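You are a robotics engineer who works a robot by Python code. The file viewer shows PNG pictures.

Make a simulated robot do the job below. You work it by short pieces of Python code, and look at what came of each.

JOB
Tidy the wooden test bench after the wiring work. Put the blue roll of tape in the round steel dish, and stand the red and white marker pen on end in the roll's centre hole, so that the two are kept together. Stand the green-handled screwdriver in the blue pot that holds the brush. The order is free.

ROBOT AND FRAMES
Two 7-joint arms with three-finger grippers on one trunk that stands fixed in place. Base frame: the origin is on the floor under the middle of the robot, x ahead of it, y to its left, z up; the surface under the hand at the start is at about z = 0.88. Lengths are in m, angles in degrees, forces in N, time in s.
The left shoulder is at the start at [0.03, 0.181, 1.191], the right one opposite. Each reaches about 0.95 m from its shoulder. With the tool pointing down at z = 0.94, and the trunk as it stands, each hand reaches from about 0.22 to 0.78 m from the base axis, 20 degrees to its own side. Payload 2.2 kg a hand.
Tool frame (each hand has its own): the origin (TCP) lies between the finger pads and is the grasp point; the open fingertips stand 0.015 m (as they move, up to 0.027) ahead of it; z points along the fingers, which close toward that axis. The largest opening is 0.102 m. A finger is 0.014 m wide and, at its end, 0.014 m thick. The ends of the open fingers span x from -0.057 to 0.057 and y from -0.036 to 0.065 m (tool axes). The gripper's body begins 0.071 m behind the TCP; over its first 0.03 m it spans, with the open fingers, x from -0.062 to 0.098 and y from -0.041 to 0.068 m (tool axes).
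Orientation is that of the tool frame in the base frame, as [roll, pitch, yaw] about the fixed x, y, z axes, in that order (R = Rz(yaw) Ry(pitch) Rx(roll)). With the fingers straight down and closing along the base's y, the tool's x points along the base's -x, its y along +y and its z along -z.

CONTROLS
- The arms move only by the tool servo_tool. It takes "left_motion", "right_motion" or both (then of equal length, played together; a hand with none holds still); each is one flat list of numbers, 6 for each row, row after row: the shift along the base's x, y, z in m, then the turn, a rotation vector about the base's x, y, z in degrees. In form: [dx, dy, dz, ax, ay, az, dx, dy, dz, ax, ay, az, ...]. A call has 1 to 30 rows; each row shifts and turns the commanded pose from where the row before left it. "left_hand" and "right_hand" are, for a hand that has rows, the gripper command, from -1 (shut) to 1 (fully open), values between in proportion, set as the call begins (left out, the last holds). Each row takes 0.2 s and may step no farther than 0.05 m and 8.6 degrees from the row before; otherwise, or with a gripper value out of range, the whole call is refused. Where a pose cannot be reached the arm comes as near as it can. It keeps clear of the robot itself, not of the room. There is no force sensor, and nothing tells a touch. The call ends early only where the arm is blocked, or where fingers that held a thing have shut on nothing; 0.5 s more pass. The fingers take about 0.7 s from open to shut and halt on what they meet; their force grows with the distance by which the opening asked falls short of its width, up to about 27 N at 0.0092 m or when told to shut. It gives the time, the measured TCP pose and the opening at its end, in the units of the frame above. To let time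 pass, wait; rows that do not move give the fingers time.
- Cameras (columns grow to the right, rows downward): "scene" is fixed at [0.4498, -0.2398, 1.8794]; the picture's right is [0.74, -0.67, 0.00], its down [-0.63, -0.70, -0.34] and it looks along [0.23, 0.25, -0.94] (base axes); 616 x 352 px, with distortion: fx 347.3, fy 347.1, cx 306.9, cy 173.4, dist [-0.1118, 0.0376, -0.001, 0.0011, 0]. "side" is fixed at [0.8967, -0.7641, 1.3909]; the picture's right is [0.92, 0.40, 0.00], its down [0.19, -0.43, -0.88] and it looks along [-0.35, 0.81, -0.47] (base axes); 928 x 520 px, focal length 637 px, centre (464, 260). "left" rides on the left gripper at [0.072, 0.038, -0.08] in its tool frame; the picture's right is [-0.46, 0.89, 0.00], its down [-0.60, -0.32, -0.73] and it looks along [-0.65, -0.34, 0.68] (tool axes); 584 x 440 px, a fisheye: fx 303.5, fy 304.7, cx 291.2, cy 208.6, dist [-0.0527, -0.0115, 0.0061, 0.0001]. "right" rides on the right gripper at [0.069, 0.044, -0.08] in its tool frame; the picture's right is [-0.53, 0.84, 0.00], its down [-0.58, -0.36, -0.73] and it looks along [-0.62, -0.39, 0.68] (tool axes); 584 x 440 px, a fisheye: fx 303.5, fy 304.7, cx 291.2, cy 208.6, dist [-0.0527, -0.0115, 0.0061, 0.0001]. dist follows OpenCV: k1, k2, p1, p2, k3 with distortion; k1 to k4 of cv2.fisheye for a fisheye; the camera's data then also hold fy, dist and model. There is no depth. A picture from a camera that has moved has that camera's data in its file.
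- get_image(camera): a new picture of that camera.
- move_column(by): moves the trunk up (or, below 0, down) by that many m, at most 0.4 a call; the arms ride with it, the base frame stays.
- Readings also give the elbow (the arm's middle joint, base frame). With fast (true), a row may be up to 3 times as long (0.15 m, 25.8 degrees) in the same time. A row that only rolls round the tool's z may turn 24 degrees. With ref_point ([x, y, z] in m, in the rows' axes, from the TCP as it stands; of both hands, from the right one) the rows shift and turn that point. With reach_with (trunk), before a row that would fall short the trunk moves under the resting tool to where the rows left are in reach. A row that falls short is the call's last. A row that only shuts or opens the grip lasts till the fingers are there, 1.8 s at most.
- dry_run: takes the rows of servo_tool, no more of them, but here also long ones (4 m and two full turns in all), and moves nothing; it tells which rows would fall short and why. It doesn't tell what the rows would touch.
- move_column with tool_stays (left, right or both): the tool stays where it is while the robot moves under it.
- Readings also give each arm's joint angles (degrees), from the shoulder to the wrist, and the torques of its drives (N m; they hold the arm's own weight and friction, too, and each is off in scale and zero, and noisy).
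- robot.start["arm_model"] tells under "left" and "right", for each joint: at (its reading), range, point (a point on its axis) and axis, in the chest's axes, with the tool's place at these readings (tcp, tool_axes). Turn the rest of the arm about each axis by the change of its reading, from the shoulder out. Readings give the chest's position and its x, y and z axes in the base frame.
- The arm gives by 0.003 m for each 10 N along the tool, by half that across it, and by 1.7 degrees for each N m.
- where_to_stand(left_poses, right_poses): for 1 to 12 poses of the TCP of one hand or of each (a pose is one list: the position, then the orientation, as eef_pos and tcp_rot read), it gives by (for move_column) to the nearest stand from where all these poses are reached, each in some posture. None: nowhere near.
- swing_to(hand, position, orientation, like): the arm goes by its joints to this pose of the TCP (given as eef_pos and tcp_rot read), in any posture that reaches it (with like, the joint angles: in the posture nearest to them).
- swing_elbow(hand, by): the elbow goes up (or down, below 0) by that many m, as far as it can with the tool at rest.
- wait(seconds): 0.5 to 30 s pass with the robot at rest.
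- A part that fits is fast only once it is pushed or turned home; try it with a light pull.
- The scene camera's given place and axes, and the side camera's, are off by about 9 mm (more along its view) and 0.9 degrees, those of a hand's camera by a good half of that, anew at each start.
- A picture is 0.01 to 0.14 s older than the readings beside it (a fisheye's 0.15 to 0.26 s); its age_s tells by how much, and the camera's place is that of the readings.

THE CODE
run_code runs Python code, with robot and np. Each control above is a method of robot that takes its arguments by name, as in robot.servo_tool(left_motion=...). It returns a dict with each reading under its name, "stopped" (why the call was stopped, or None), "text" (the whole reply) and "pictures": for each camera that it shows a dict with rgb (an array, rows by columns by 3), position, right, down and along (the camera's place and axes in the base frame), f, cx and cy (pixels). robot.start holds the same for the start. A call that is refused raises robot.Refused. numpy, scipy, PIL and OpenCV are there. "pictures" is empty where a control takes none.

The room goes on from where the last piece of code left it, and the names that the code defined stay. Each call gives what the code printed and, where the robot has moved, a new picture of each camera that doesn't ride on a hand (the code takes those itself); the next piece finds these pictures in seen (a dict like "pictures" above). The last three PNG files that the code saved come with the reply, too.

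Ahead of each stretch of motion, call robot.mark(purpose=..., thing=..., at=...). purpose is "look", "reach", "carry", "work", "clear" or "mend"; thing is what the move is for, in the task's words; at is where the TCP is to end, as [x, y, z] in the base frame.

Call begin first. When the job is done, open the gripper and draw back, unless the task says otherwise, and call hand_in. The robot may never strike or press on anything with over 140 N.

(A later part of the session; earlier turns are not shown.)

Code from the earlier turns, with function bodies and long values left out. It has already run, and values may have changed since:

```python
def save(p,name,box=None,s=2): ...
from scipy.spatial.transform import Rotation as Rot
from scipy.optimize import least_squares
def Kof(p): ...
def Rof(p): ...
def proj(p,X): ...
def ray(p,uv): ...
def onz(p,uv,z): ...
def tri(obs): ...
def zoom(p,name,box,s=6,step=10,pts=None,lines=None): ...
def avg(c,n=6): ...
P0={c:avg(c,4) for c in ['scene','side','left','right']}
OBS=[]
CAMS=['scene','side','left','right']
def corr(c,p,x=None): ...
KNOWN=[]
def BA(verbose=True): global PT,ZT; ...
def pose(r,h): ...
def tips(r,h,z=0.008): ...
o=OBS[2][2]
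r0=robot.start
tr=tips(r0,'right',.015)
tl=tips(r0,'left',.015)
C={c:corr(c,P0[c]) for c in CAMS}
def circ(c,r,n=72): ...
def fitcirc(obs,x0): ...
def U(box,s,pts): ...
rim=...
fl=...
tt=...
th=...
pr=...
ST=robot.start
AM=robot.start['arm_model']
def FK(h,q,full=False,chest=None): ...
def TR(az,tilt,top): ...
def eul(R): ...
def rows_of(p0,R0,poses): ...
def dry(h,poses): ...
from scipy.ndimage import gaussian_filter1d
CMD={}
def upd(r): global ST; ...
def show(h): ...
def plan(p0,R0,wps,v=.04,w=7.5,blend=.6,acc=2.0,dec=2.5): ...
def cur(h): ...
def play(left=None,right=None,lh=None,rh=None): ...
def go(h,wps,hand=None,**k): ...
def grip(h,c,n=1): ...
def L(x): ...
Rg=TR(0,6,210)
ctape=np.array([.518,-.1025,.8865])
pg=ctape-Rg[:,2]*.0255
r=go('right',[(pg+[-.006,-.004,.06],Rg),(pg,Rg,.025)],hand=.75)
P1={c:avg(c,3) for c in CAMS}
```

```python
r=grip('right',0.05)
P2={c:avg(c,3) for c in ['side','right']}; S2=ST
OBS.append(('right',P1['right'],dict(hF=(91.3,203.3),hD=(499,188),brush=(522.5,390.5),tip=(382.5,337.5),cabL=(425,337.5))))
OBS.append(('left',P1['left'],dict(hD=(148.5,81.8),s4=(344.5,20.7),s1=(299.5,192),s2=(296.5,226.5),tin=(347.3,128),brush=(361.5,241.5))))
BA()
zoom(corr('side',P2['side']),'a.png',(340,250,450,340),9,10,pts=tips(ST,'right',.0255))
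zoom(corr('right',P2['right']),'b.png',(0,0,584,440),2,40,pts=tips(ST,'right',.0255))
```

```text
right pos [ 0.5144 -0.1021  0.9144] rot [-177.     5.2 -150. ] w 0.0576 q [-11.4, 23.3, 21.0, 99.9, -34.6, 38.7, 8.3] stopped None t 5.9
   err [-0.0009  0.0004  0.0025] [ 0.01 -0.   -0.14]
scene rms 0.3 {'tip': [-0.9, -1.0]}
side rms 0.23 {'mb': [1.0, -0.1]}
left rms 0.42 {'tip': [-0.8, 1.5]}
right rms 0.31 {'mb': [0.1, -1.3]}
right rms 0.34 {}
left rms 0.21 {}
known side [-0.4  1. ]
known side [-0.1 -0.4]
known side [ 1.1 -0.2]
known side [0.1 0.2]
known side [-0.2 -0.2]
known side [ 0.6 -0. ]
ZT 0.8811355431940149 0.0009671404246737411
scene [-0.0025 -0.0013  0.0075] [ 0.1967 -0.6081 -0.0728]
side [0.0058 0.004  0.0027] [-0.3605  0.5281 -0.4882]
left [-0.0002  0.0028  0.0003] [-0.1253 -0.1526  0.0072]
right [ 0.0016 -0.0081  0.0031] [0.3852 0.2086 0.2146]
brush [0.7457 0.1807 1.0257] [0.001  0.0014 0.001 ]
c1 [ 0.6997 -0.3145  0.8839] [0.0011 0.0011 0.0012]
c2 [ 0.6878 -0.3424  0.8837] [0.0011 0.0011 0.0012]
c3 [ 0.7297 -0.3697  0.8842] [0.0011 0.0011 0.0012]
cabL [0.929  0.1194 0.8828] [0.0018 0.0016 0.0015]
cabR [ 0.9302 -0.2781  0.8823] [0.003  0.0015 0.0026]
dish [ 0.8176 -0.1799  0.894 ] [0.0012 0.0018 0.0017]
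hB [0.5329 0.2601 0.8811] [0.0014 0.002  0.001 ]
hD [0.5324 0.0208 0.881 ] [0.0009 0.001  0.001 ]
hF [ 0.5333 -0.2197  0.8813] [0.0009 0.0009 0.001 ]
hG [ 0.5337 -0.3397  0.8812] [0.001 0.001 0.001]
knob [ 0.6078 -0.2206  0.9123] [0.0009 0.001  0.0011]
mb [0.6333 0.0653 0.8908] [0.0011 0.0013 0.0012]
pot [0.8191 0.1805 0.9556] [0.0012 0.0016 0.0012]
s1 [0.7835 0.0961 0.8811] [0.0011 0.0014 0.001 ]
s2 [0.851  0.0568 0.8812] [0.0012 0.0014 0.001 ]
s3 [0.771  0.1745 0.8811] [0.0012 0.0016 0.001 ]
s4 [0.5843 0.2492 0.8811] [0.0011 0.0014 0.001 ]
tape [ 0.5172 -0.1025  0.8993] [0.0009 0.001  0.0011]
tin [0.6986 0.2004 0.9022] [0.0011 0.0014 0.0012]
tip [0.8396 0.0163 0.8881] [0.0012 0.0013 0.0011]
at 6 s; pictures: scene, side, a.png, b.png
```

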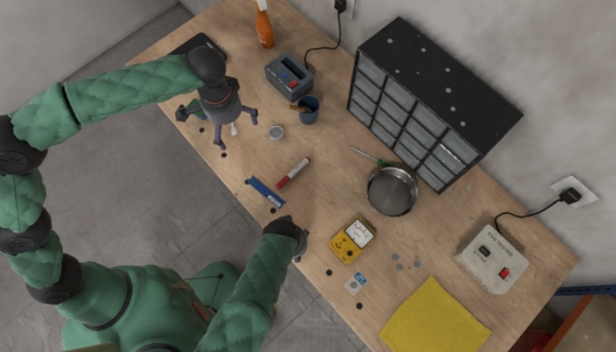

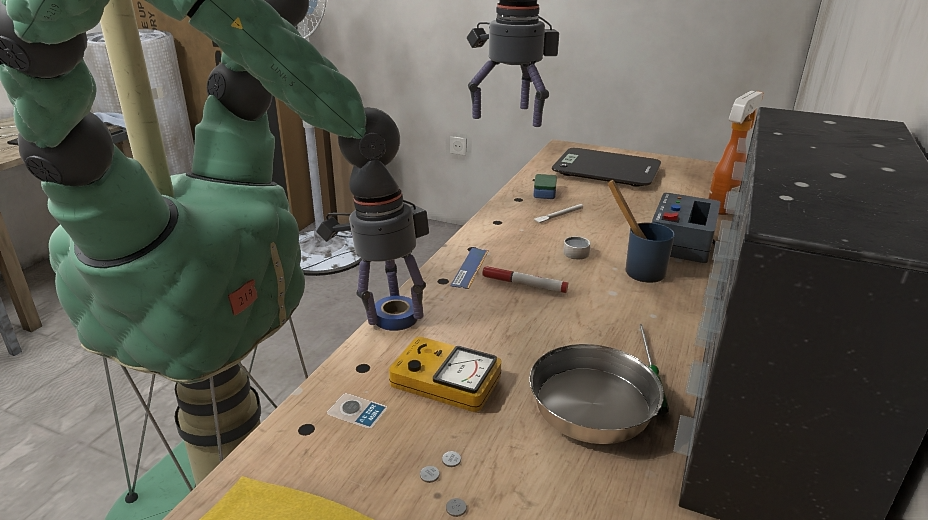

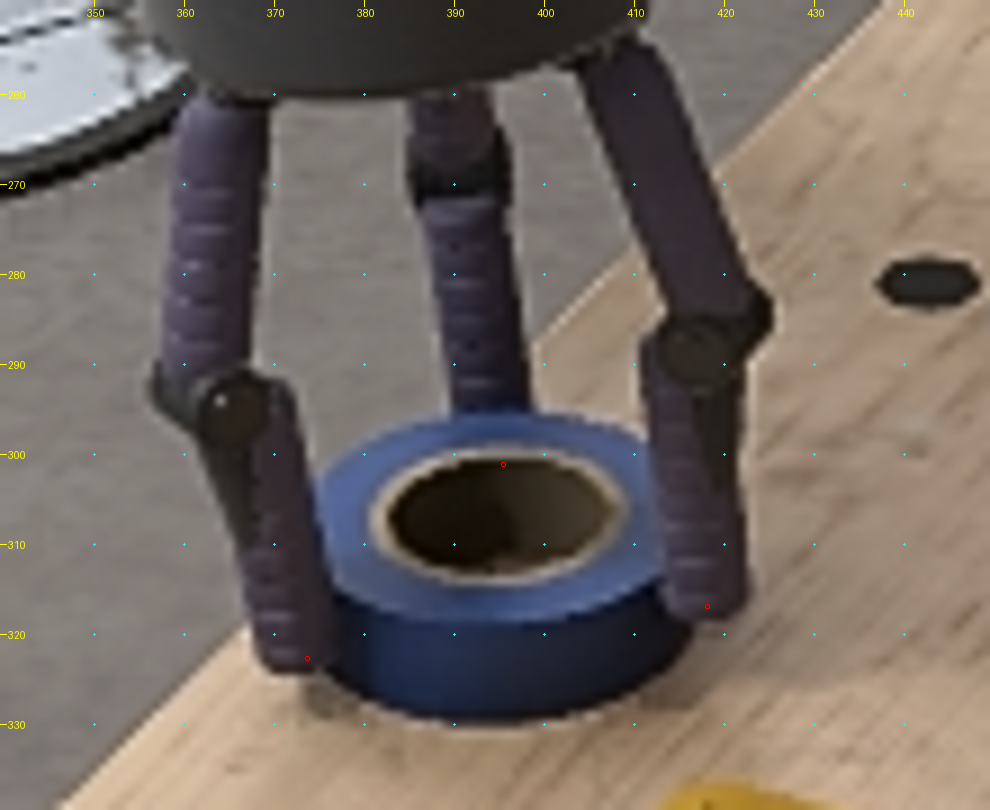

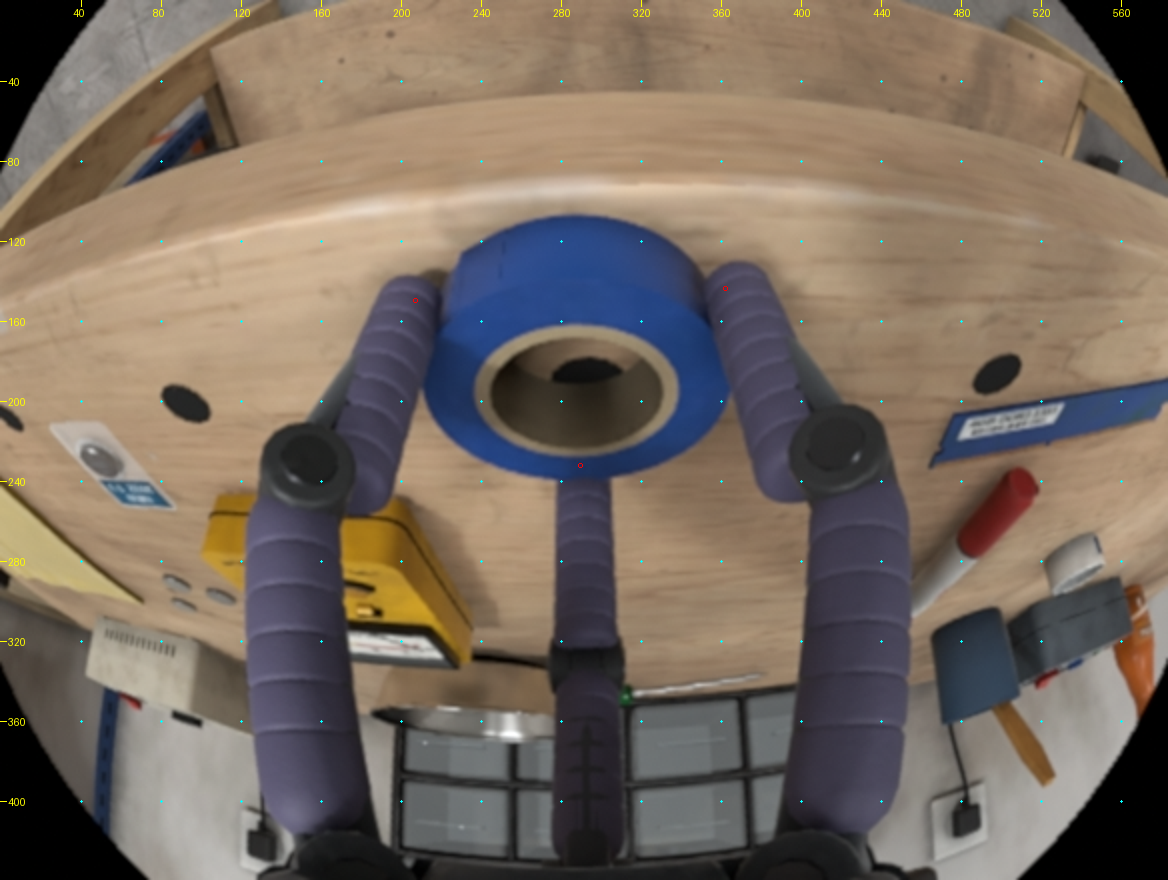

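```python
p,R=pose(ST,'right'); tb=R.T@(np.array([.5165,-.1025,.881])-p); print(tb)
Rp=TR(0,14.5,210); pp=np.array([.807,-.179,.8996])-Rp@tb; print(pp)
p0,R0=cur('right')
t=plan(p0,R0,[(p0+[.01,0,.065],R0),(np.array([.66,-.135,1.0]),TR(0,11,210)),(pp+[-.004,0,.06],TR(0,16,210)),(pp,Rp,.022)],v=.042)
d=dry('right',t); print(d,len(t))
if 'every row' in d:
    robot.mark(purpose='carry',thing='blue roll of tape',at=L(pp))
    r=play(right=t)
    P3={c:avg(c,3) for c in CAMS}; S3=ST
    zoom(corr('side',P3['side']),'a.png',(500,290,700,460),6,20,pts=tips(ST,'right',.0255))
    zoom(corr('right',P3['right']),'b.png',(0,0,584,440),2,40,lines=[circ(rim[0][:3],rim[0][3]),circ(fl[0][:3],fl[0][3])])
    zoom(corr('left',P3['left']),'c.png',(120,200,280,340),6,20)
```

```text
[0.0014 0.0004 0.0334]
[ 0.8    -0.1786  0.9323]
every row is in reach 14
right pos [ 0.8    -0.1777  0.9337] rot [-172.7   12.4 -149.1] w 0.0576 q [-2.1, 69.8, -2.4, 35.4, -22.2, 64.3, -23.1] stopped None t 9.9
   err [0.     0.0009 0.0014] [-0.01  0.14  0.11]
at 10 s; pictures: scene, side, a.png, b.png, c.png
```

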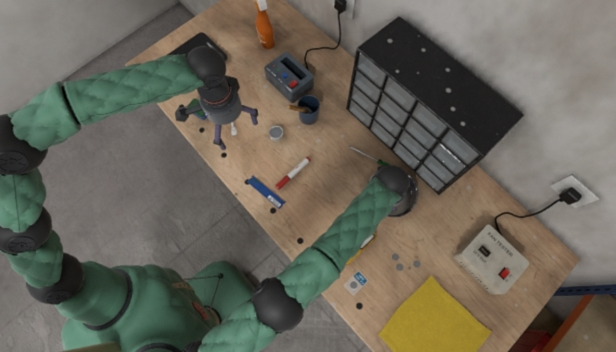

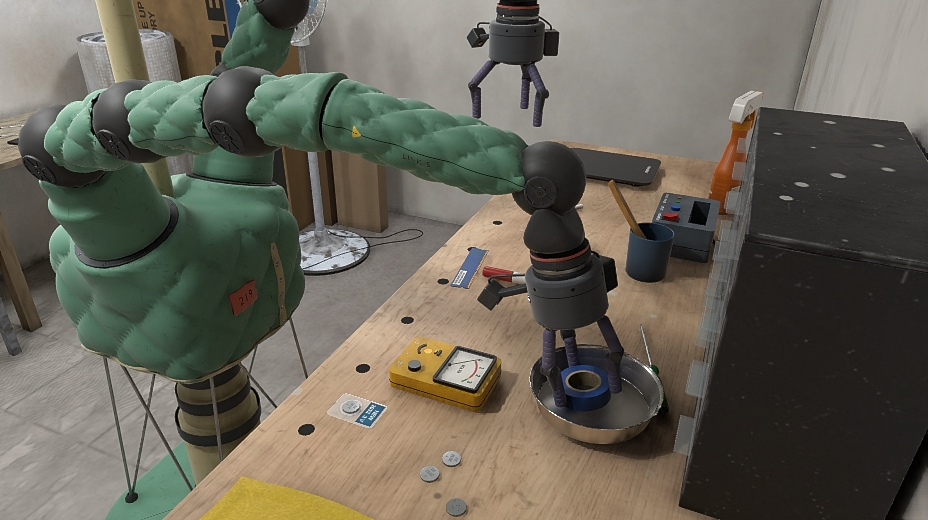

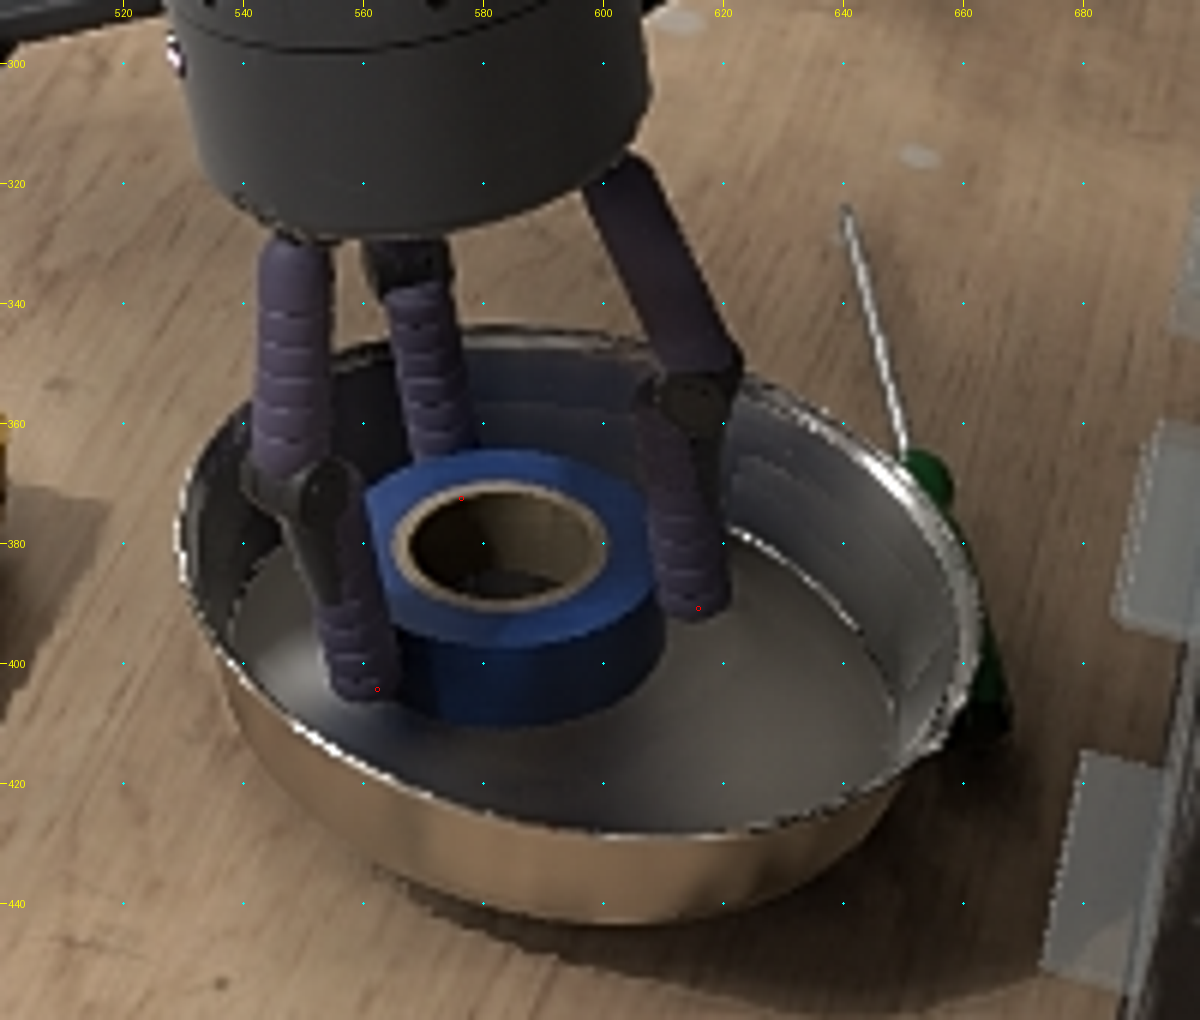

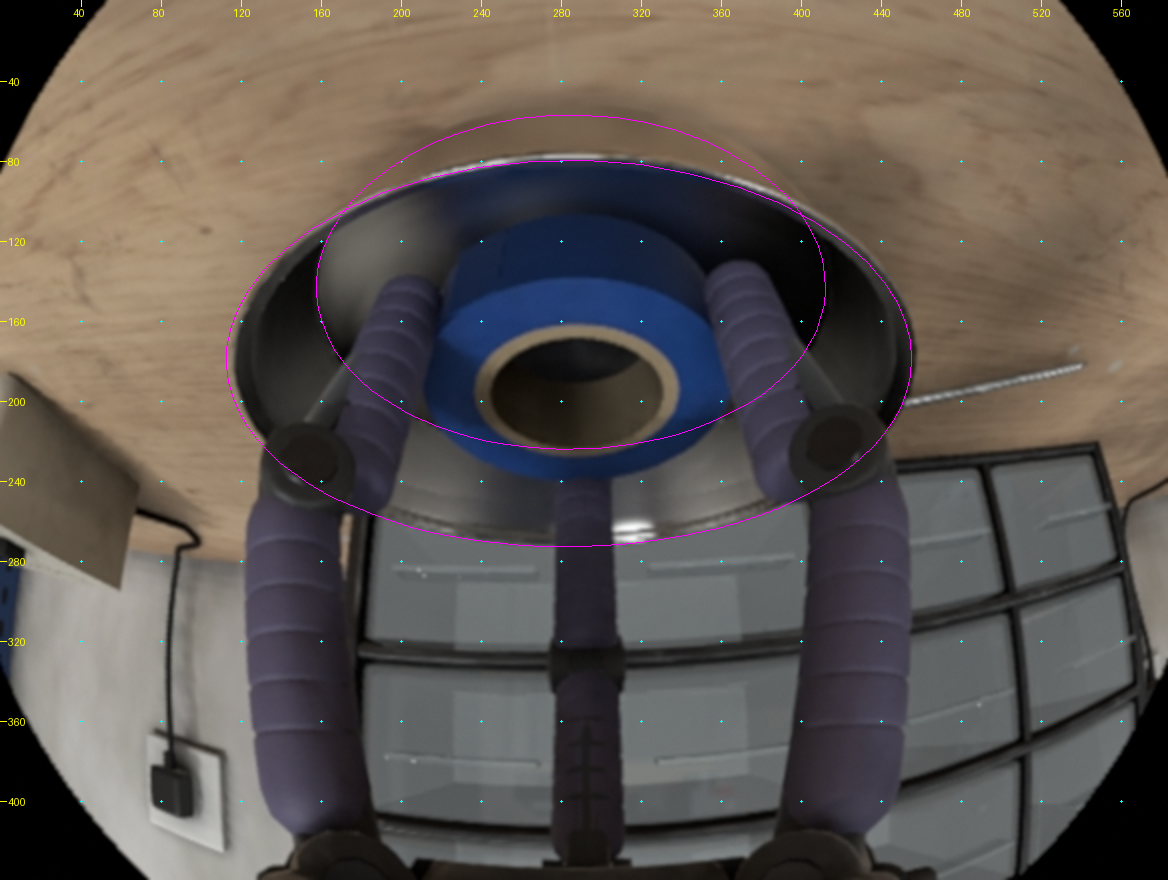

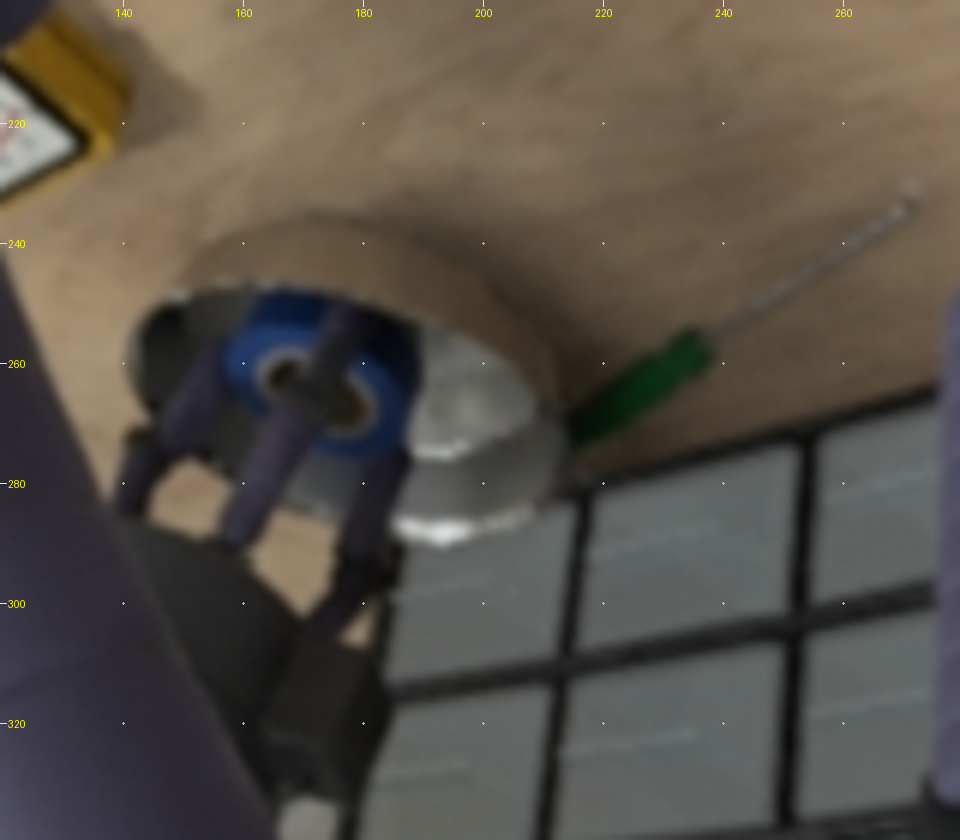

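```python
zoom(P0['side'],'a.png',(475,255,580,300),13,10)
zoom(P3['left'],'b.png',(180,85,280,185),10,10)
zoom(P2['right'],'c.png',(440,220,540,320),10,10)
```

```text
at 10 s; pictures: a.png, b.png, c.png
```

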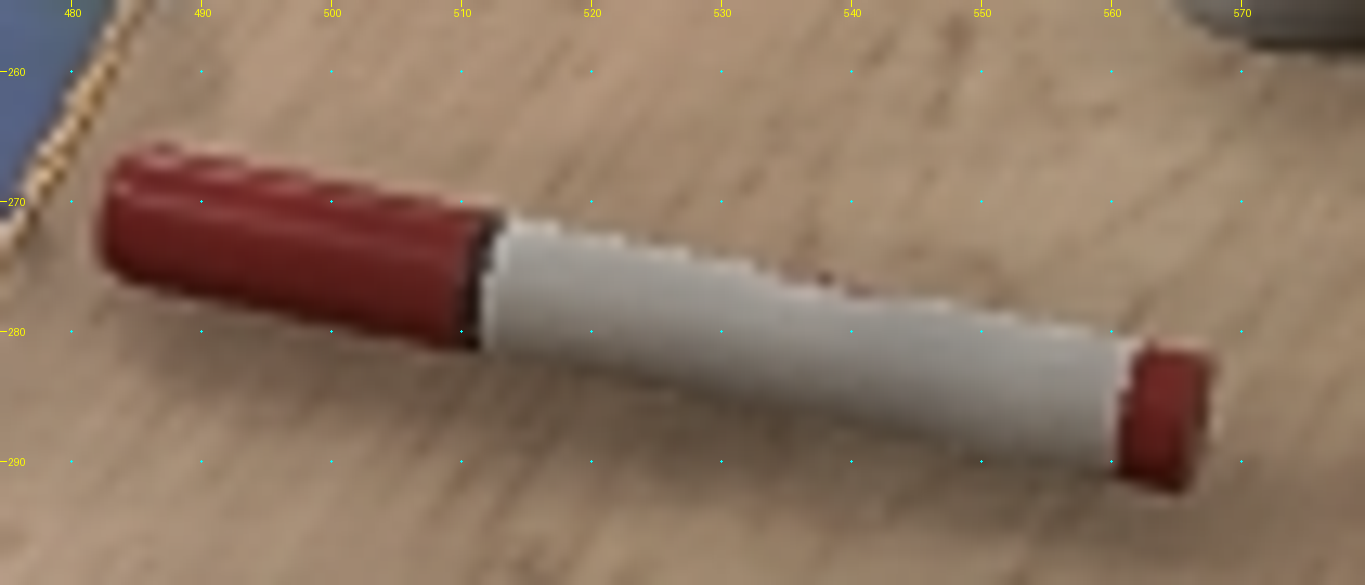

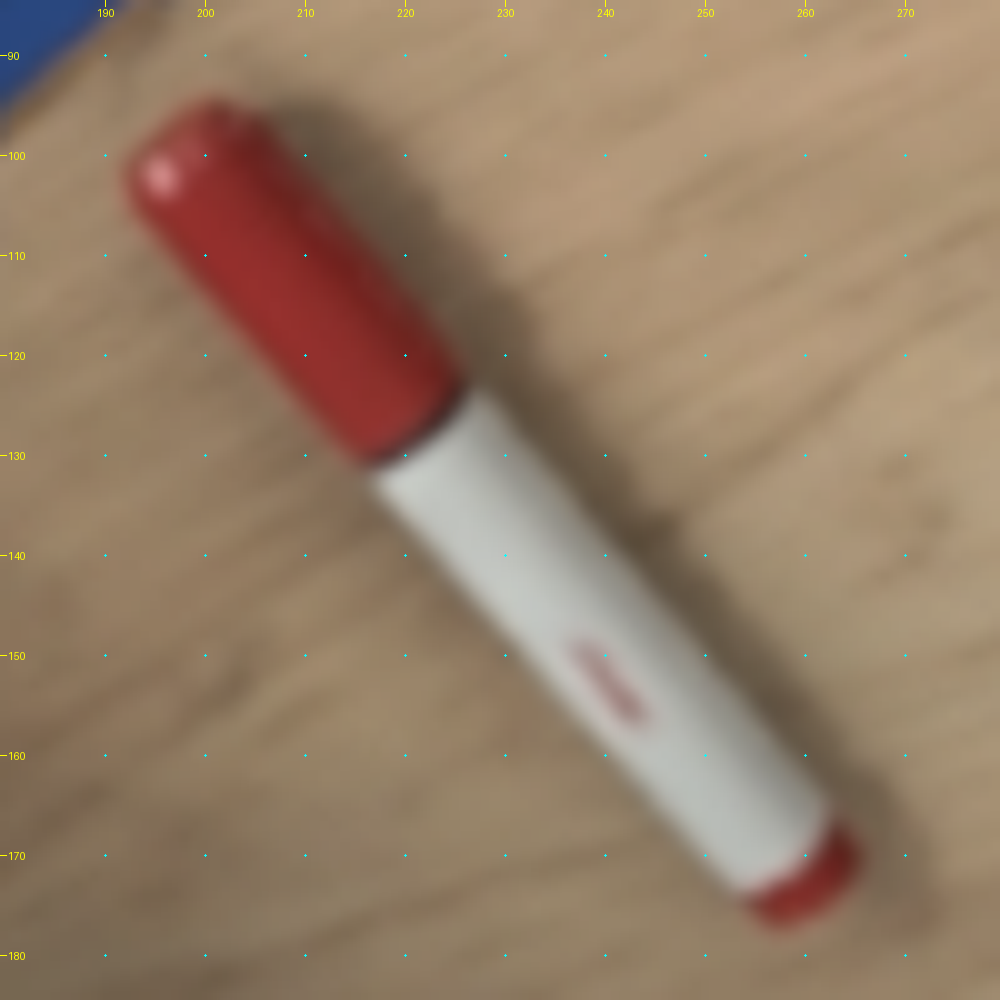

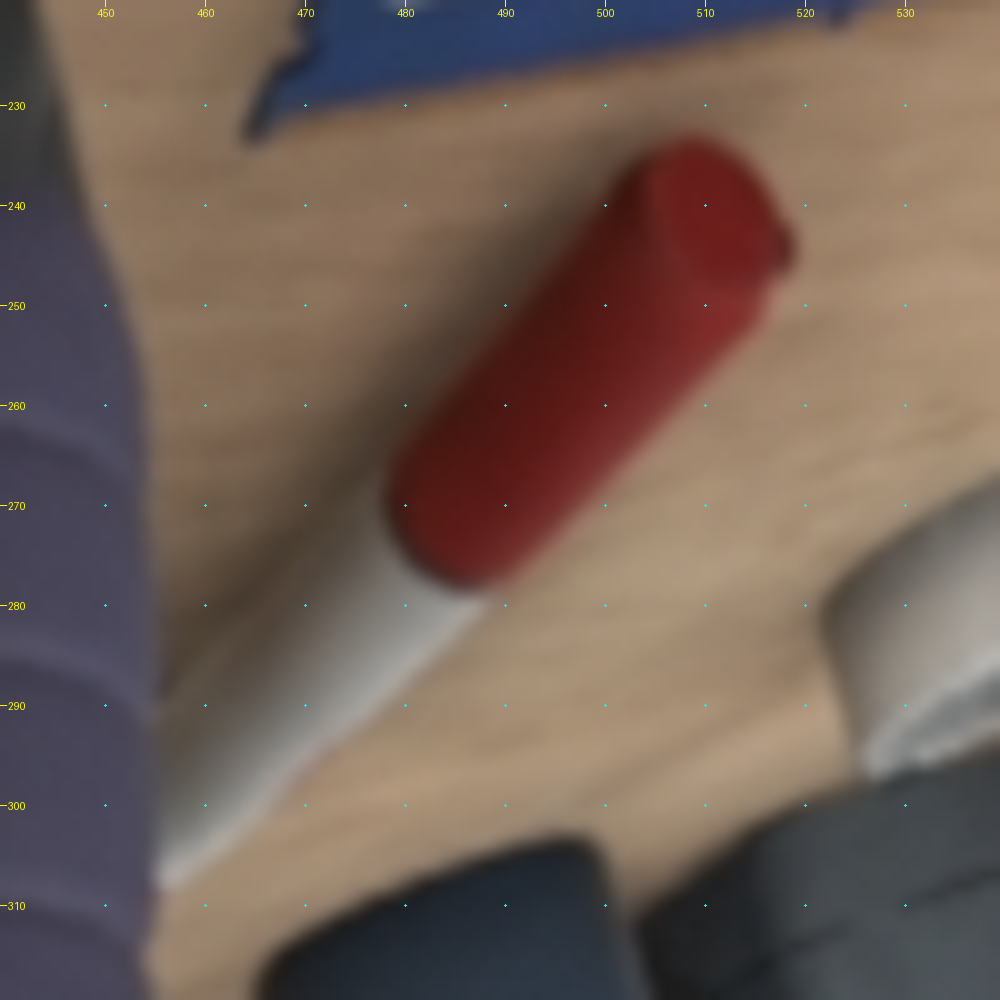

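```python
def IK(h,p,R,q0):
    q=np.array(q0,float); lim=np.array(AM[h]['range']); off=np.array([.0035,0,-.003])
    def f(x):
        X,Rt=FK(h,x); return np.r_[(X+off-p)*100,Rot.from_matrix(Rt@R.T).as_rotvec()*20,(x-q)*1e-3,(x[2]-max(-2,(x[3]-65)*.45))*2e-3]
    s=least_squares(f,np.clip(q,lim[:,0]+.01,lim[:,1]-.01),bounds=(lim[:,0],lim[:,1])); return s.x,np.linalg.norm(s.fun[:6])
def preview(h,wps,q=None,start=None):
    q=ST[h+'_joint angles'] if q is None else q; p,R=start or cur(h)
    for wp in wps:
        mx=0
        for a,b in plan(p,R,[wp],acc=0,dec=0):
            q2,e=IK(h,a,b,q); mx=max(mx,abs(q2-q).max()); q=q2
        p,R=wp[0],wp[1]; J=FK(h,q,True)[2]
        print(np.round(p,3),np.round(q),'err %.2f maxstep %.0f'%(e,mx),'wrist',np.round(J[5],3),'elbow',np.round(J[3],2))
    return q
for top in (300,120):
  for az in (-25,0):
    print('top',top,'az',az)
    W=[(np.array([.785,-.175,1.0]),TR(0,16,210)),(np.array([.687,.066,.97]),TR(2,0,top)),(np.array([.687,.066,.91]),TR(2,0,top)),(np.array([.68,.05,1.0]),TR(0,10,top)),(np.array([.60,-.3,1.06]),TR(-20,25,top)),(np.array([.79,-.175,1.06]),TR(az,90,top)),(np.array([.79,-.175,.997]),TR(az,90,top))]
    preview('right',W); print(dry('right',W))
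```

```text
top 300 az -25
[ 0.785 -0.175  1.   ] [ -4.  61.  -2.  43. -23.  64. -21.] err 0.00 maxstep 5 wrist [ 0.719 -0.175  1.223] elbow [ 0.37 -0.21  1.25]
[0.687 0.066 0.97 ] [-22.  71.  -2.  40. -19.  80. -95.] err 0.00 maxstep 6 wrist [0.683 0.066 1.202] elbow [ 0.37 -0.08  1.23]
[0.687 0.066 0.91 ] [-21.  73.  -2.  43. -20.  73. -94.] err 0.00 maxstep 4 wrist [0.683 0.066 1.142] elbow [ 0.38 -0.08  1.21]
[0.68 0.05 1.  ] [-23.  58.  -2.  61. -25.  64. -87.] err 0.00 maxstep 7 wrist [0.637 0.05  1.228] elbow [ 0.34 -0.11  1.3 ]
[ 0.6  -0.3   1.06] [  3.  13.  13.  94. -41.  40. -79.] err 0.00 maxstep 7 wrist [ 0.506 -0.267  1.27 ] elbow [ 0.19 -0.3   1.41]
[ 0.79  -0.175  1.06 ] [  -9.   48.   10.   85. -145.   68.   21.] err 0.00 maxstep 19 wrist [ 0.579 -0.078  1.063] elbow [ 0.35 -0.2   1.29]
[ 0.79  -0.175  0.997] [  -7.   55.    9.   84. -148.   71.   26.] err 0.00 maxstep 4 wrist [ 0.579 -0.078  1.   ] elbow [ 0.37 -0.2   1.25]
every row is in reach
top 300 az 0
[ 0.785 -0.175  1.   ] [ -4.  61.  -2.  43. -23.  64. -21.] err 0.00 maxstep 5 wrist [ 0.719 -0.175  1.223] elbow [ 0.37 -0.21  1.25]
[0.687 0.066 0.97 ] [-22.  71.  -2.  40. -19.  80. -95.] err 0.00 maxstep 6 wrist [0.683 0.066 1.202] elbow [ 0.37 -0.08  1.23]
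[0.687 0.066 0.91 ] [-21.  73.  -2.  43. -20.  73. -94.] err 0.00 maxstep 4 wrist [0.683 0.066 1.142] elbow [ 0.38 -0.08  1.21]
[0.68 0.05 1.  ] [-23.  58.  -2.  61. -25.  64. -87.] err 0.00 maxstep 7 wrist [0.637 0.05  1.228] elbow [ 0.34 -0.11  1.3 ]
[ 0.6  -0.3   1.06] [  3.  13.  13.  94. -41.  40. -79.] err 0.00 maxstep 7 wrist [ 0.506 -0.267  1.27 ] elbow [ 0.19 -0.3   1.41]
[ 0.79  -0.175  1.06 ] [  -2.   11.   95.   11. -164.   26.   26.] err 1.87 maxstep 52 wrist [ 0.561 -0.154  1.077] elbow [ 0.24 -0.21  1.19]
[ 0.79  -0.175  0.997] [  -1.   19.   95.    7. -164.   31.   26.] err 2.68 maxstep 5 wrist [ 0.563 -0.144  1.019] elbow [ 0.25 -0.2   1.16]
right hand would fall short: row 6, 7 (row 6: joint 3, 5 at its end (1 is at the shoulder); short by 0.033 m and 10.0 degrees; another posture of the arm reaches the last pose; with reach_with the robot looks for a place from which the rows are in reach)
top 120 az -25
[ 0.785 -0.175  1.   ] [ -4.  61.  -2.  43. -23.  64. -21.] err 0.00 maxstep 5 wrist [ 0.719 -0.175  1.223] elbow [ 0.37 -0.21  1.25]
[0.687 0.066 0.97 ] [-22.  71.  -2.  39. -19.  80.  85.] err 0.00 maxstep 10 wrist [0.683 0.066 1.202] elbow [ 0.37 -0.08  1.23]
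[0.687 0.066 0.91 ] [-21.  73.  -2.  43. -20.  73.  86.] err 0.00 maxstep 4 wrist [0.683 0.066 1.142] elbow [ 0.38 -0.08  1.21]
[0.68 0.05 1.  ] [-23.  58.  -2.  61. -25.  64.  93.] err 0.00 maxstep 7 wrist [0.637 0.05  1.228] elbow [ 0.34 -0.11  1.3 ]
[ 0.6  -0.3   1.06] [  3.  13.  13.  94. -41.  40. 101.] err 0.00 maxstep 7 wrist [ 0.506 -0.267  1.27 ] elbow [ 0.19 -0.3   1.41]
[ 0.79  -0.175  1.06 ] [ -10.   23.   90.    2. -126.   46.  172.] err 1.67 maxstep 28 wrist [ 0.583 -0.072  1.081] elbow [ 0.26 -0.16  1.17]
[ 0.79  -0.175  0.997] [  -9.   31.   87.    2. -126.   48.  172.] err 3.18 maxstep 4 wrist [ 0.589 -0.066  1.034] elbow [ 0.27 -0.16  1.14]
right hand would fall short: row 6, 7 (row 6: joint 3, 7 at its end (1 is at the shoulder); short by 0.026 m and 8.0 degrees; another posture of the arm reaches the last pose; with reach_with the robot looks for a place from which the rows are in reach)
top 120 az 0
[ 0.785 -0.175  1.   ] [ -4.  61.  -2.  43. -23.  64. -21.] err 0.00 maxstep 5 wrist [ 0.719 -0.175  1.223] elbow [ 0.37 -0.21  1.25]
[0.687 0.066 0.97 ] [-22.  71.  -2.  39. -19.  80.  85.] err 0.00 maxstep 10 wrist [0.683 0.066 1.202] elbow [ 0.37 -0.08  1.23]
[0.687 0.066 0.91 ] [-21.  73.  -2.  43. -20.  73.  86.] err 0.00 maxstep 4 wrist [0.683 0.066 1.142] elbow [ 0.38 -0.08  1.21]
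[0.68 0.05 1.  ] [-23.  58.  -2.  61. -25.  64.  93.] err 0.00 maxstep 7 wrist [0.637 0.05  1.228] elbow [ 0.34 -0.11  1.3 ]
[ 0.6  -0.3   1.06] [  3.  13.  13.  94. -41.  40. 101.] err 0.00 maxstep 7 wrist [ 0.506 -0.267  1.27 ] elbow [ 0.19 -0.3   1.41]
[ 0.79  -0.175  1.06 ] [  -4.   12.   95.    2. -132.   15.  172.] err 4.53 maxstep 32 wrist [ 0.576 -0.153  1.116] elbow [ 0.24 -0.2   1.18]
[ 0.79  -0.175  0.997] [  -3.   17.   95.    2. -132.   18.  172.] err 5.88 maxstep 2 wrist [ 0.576 -0.146  1.07 ] elbow [ 0.25 -0.2   1.17]
right hand would fall short: row 6, 7 (row 6: joint 3, 7 at its end (1 is at the shoulder); short by 0.064 m and 20.0 degrees; another posture of the arm reaches the last pose; with reach_with the robot looks for a place from which the rows are in reach)
at 10 s; pictures: scene, side
```

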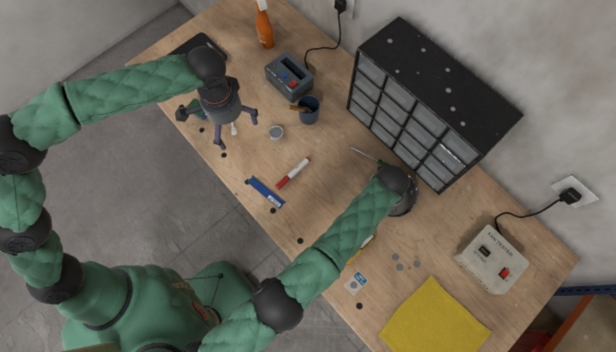

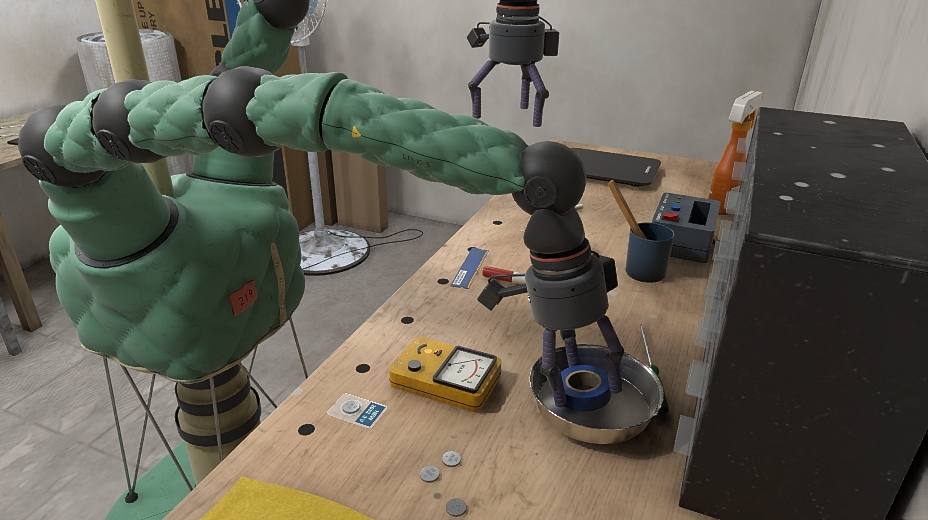

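```python
def at(pt,R,e=.024): return (np.array(pt)-R[:,2]*e,R)
W=[at([.80,-.02,1.0],TR(-45,45,330)),at([.879,-.099,.894],TR(-45,52,330)),at([.83,-.05,.894],TR(-40,52,330)),at([.71,-.03,.894],TR(-25,45,330)),at([.72,-.035,.888],TR(-25,4,300)),at([.72,-.035,1.0],TR(-35,30,300)),at([.80,.03,1.14],TR(-55,90,300)),at([.825,.17,1.14],TR(-55,90,300)),at([.825,.17,1.03],TR(-55,90,300))]
preview('left',W); print(dry('left',W))
```

```text
[ 0.788 -0.008  1.017] [-9. 54. -0. 65. 17. 30. 96.] err 0.00 maxstep 7 wrist [0.67  0.106 1.182] elbow [0.35 0.2  1.29]
[ 0.866 -0.086  0.909] [-10.  86.  -4.  29.  23.  33.  92.] err 0.00 maxstep 15 wrist [0.735 0.042 1.052] elbow [0.4  0.12 1.12]
[ 0.816 -0.038  0.909] [-7. 66.  1. 63. 46. 15. 69.] err 0.00 maxstep 21 wrist [0.674 0.078 1.052] elbow [0.39 0.18 1.22]
[ 0.695 -0.023  0.911] [-13.  43.  15.  89.  46.  -9.  83.] err 0.00 maxstep 22 wrist [0.545 0.046 1.076] elbow [0.33 0.19 1.31]
[ 0.718 -0.034  0.912] [-18.  74.  -3.  42. 160. -70. -61.] err 0.00 maxstep 68 wrist [ 0.7   -0.028  1.143] elbow [0.38 0.1  1.2 ]
[ 0.71  -0.028  1.021] [-17.  51.  -9.  82. 164. -34. -70.] err 0.15 maxstep 12 wrist [0.612 0.036 1.222] elbow [0.32 0.18 1.34]
[0.786 0.05  1.14 ] [  3.  48.   3.  71.  93.  53. -10.] err 0.00 maxstep 95 wrist [0.652 0.237 1.143] elbow [0.34 0.27 1.29]
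[0.811 0.19  1.14 ] [14. 55. -2. 56. 80. 64.  5.] err 0.00 maxstep 6 wrist [0.677 0.377 1.143] elbow [0.35 0.32 1.24]
[0.811 0.19  1.03 ] [17. 64. -2. 55. 83. 66. -5.] err 0.00 maxstep 4 wrist [0.677 0.377 1.033] elbow [0.37 0.33 1.18]
left hand would fall short: row 6, 7, 8, 9 (row 6: joint 5 at its end (1 is at the shoulder); short by 0.004 m and 1.0 degrees; another posture of the arm reaches the last pose; with reach_with the robot looks for a place from which the rows are in reach)
at 10 s; pictures: scene, side
```

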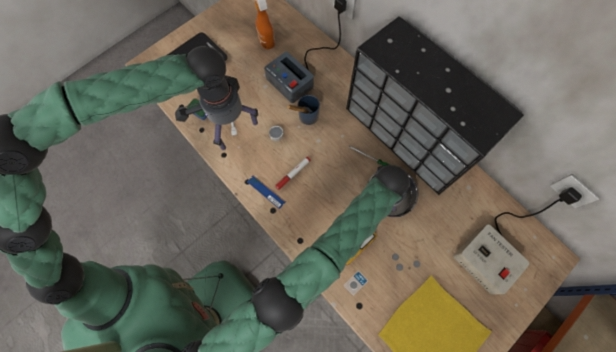

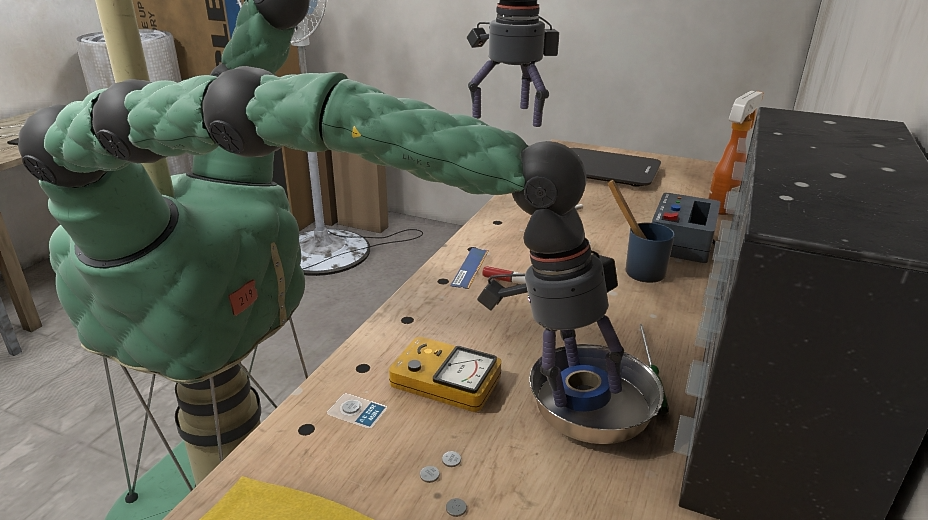

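```python
p,R=cur('right')
play(right=[(p+[0,0,-.0022],R)])
robot.mark(purpose='clear',thing='blue roll of tape',at=L(cur('right')[0]))
grip('right',.46)
P4={c:avg(c,3) for c in ['side','right']}; S4=ST
zoom(corr('side',P4['side']),'a.png',(500,290,700,460),6,20)
zoom(corr('right',P4['right']),'b.png',(100,40,584,300),3,20)
C={c:corr(c,P0[c]) for c in CAMS}
for n,obs in dict(mcap=[('side',P0,(475,255),13,(104,208)),('left',P3,(180,85),10,(170,132)),('right',P2,(440,220),10,(712,218))],
  mend=[('side',P0,(475,255),13,(1196,422)),('left',P3,(180,85),10,(820,880)),('scene',P0,(190,60),5,(597,491))],
  mmid=[('side',P0,(475,255),13,(490,283)),('left',P3,(180,85),10,(418,420)),('scene',P0,(190,60),5,(492,587))]).items():
    X,e=tri([(corr(c,PP[c]),U(b,s,[p])[0]) for c,PP,b,s,p in obs]); print(n,X,e); globals()[n]=X
```

```text
right pos [ 0.7982 -0.1773  0.931 ] rot [-172.7   12.4 -149.1] w 0.0576 q [-2.1, 69.3, -2.0, 36.1, -22.3, 63.6, -22.9] stopped None t 10.4
   err [-0.0018  0.0013  0.0009] [-0.01  0.14  0.11]
right pos [ 0.7985 -0.1775  0.9302] rot [-172.8   12.3 -149.1] w 0.0725 q [-2.0, 69.5, -2.1, 36.0, -22.3, 63.7, -23.0] stopped None t 11.2
   err [-0.0015  0.0011  0.0001] [0.03 0.28 0.13]
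mcap [0.584  0.063  0.8903] [array([ 0.6, -0.2]), array([-0.6, -0.1]), array([-0. , -0.6])]
mend [0.7199 0.0696 0.8894] [array([0.9, 0.1]), array([-0.7,  0. ]), array([-0.3,  0.1])]
mmid [0.6326 0.0654 0.8897] [array([0.3, 0. ]), array([-0.5, -0.4]), array([ 0.1, -0.1])]
at 11 s; pictures: scene, side, a.png, b.png
```

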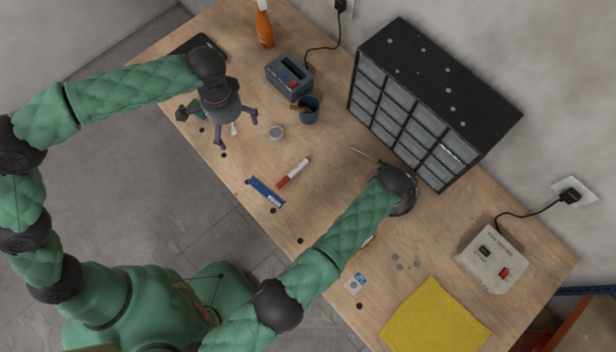

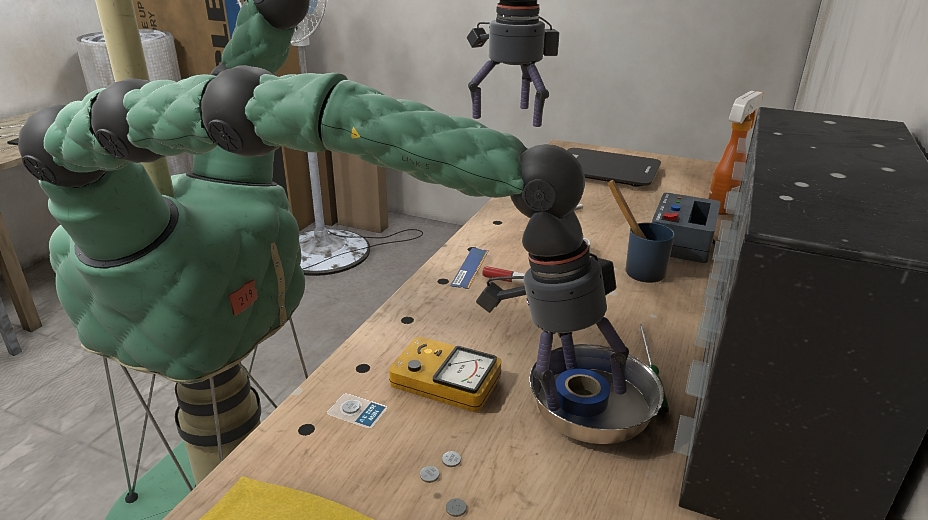

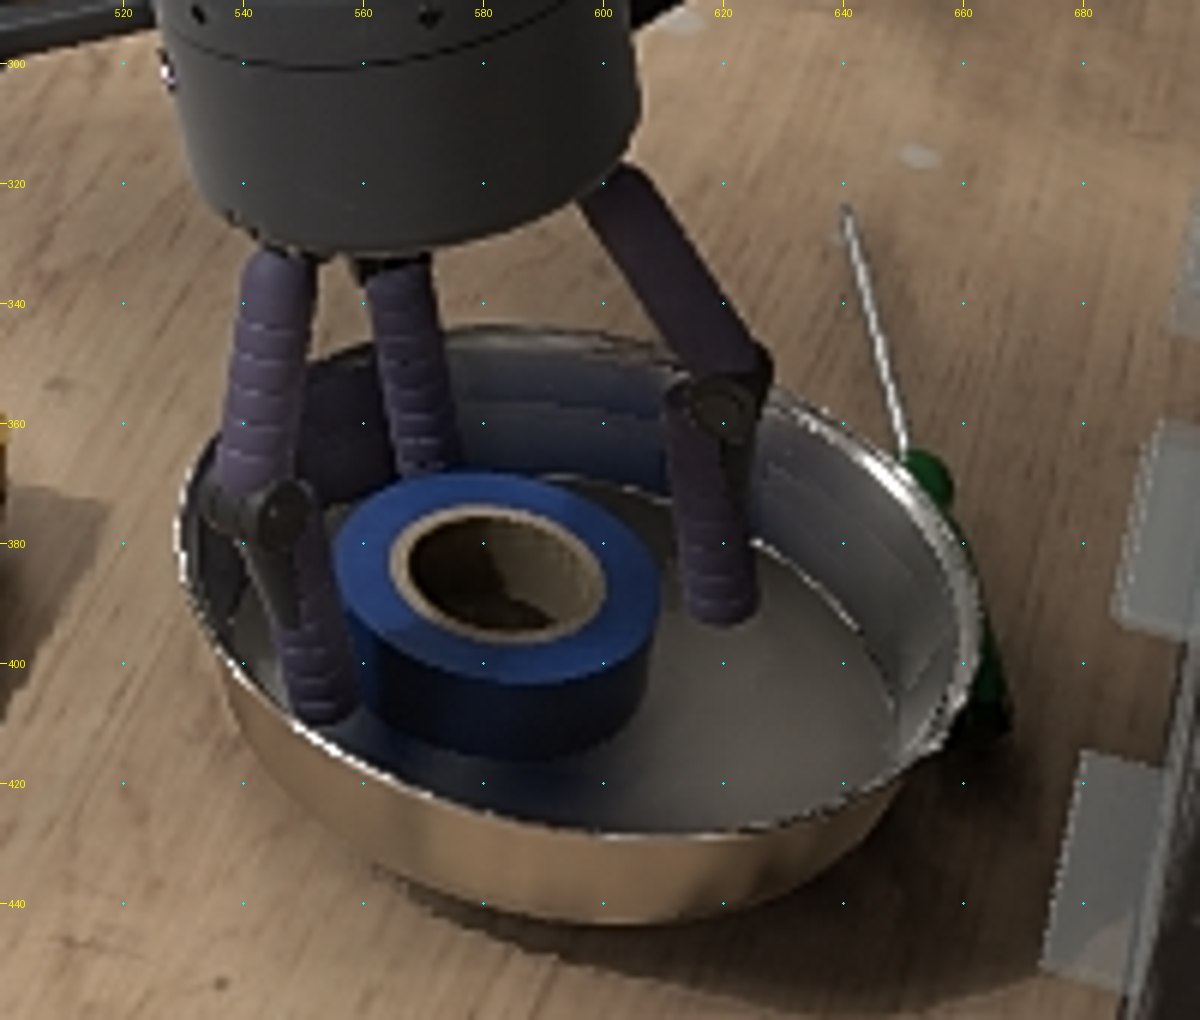

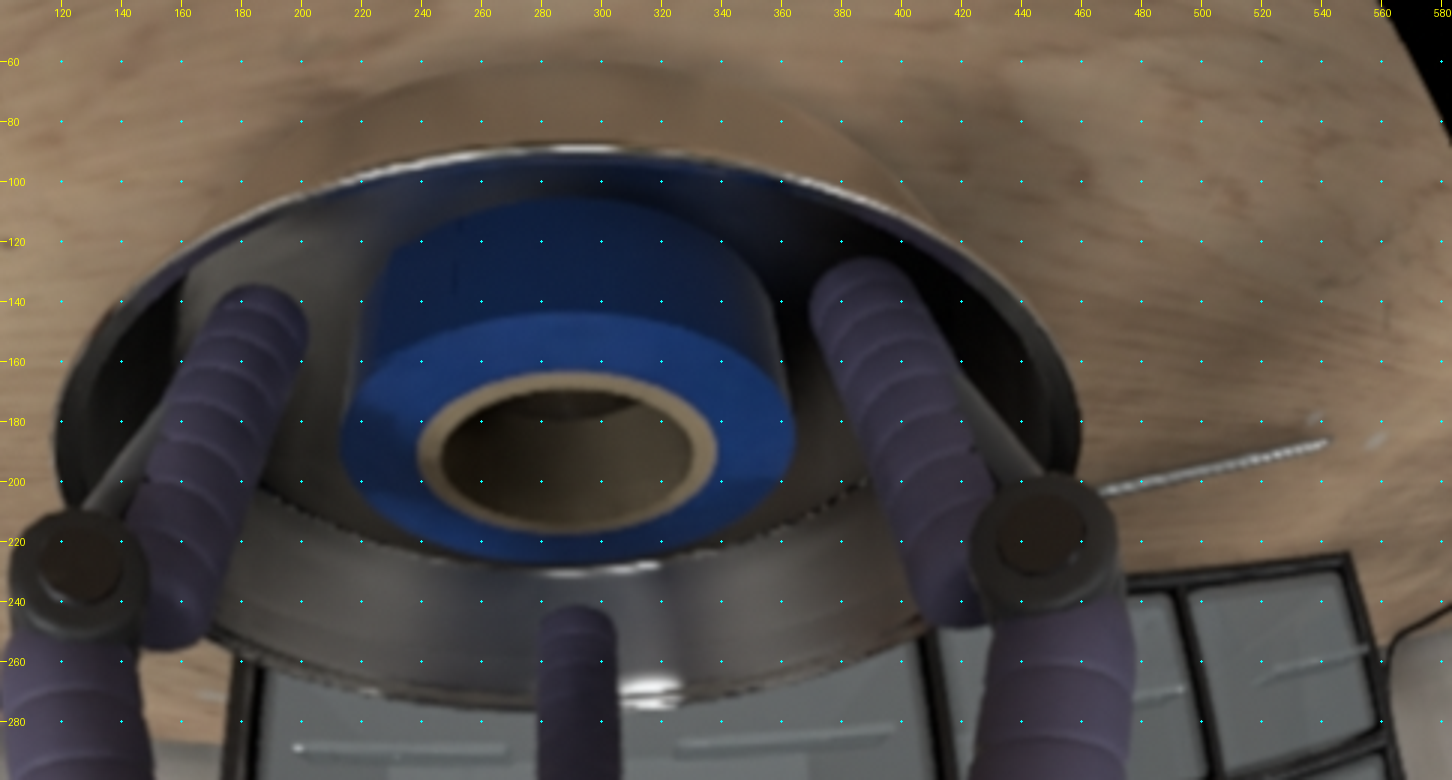

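```python
um=(mend-mcap); um[2]=0; um/=np.linalg.norm(um); azm=np.degrees(np.arctan2(um[1],um[0])); nm=np.array([-um[1],um[0],0])
Rm=TR(azm,0,300); pm=mcap+um*.101-nm*.0053; pm[2]=.9100
p0,R0=cur('right')
t=plan(p0,R0,[(p0+[-.005,0,.062],TR(0,16,210),.035),(pm+[0,0,.055],Rm),(pm,Rm,.024)],w=8.2)
d=dry('right',t); print(d,len(t),azm,pm)
if 'every row' in d:
    robot.mark(purpose='reach',thing='red and white marker pen',at=L(pm))
    play(right=t)
    P5={c:avg(c,3) for c in CAMS}; S5=ST
    zoom(corr('side',P5['side']),'a.png',(460,190,620,320),7,20,pts=tips(ST,'right',.023))
    zoom(corr('right',P5['right']),'b.png',(0,0,584,440),2,40,lines=[np.linspace(mcap,mend,20)],pts=tips(ST,'right',.023))
    zoom(corr('left',P5['left']),'c.png',(0,0,584,440),2,40,pts=tips(ST,'right',.023))
```

```text
every row is in reach 18 2.7826093636611238 [0.6851 0.0626 0.91  ]
right pos [0.6838 0.0624 0.9112] rot [180.    0.1 -57.3] w 0.0725 q [-20.6, 70.4, 2.0, 43.4, -19.5, 72.3, -94.6] stopped None t 16.0
   err [-0.0013 -0.0002  0.0012] [ 0.08  0.05 -0.08]
at 16 s; pictures: scene, side, a.png, b.png, c.png
```

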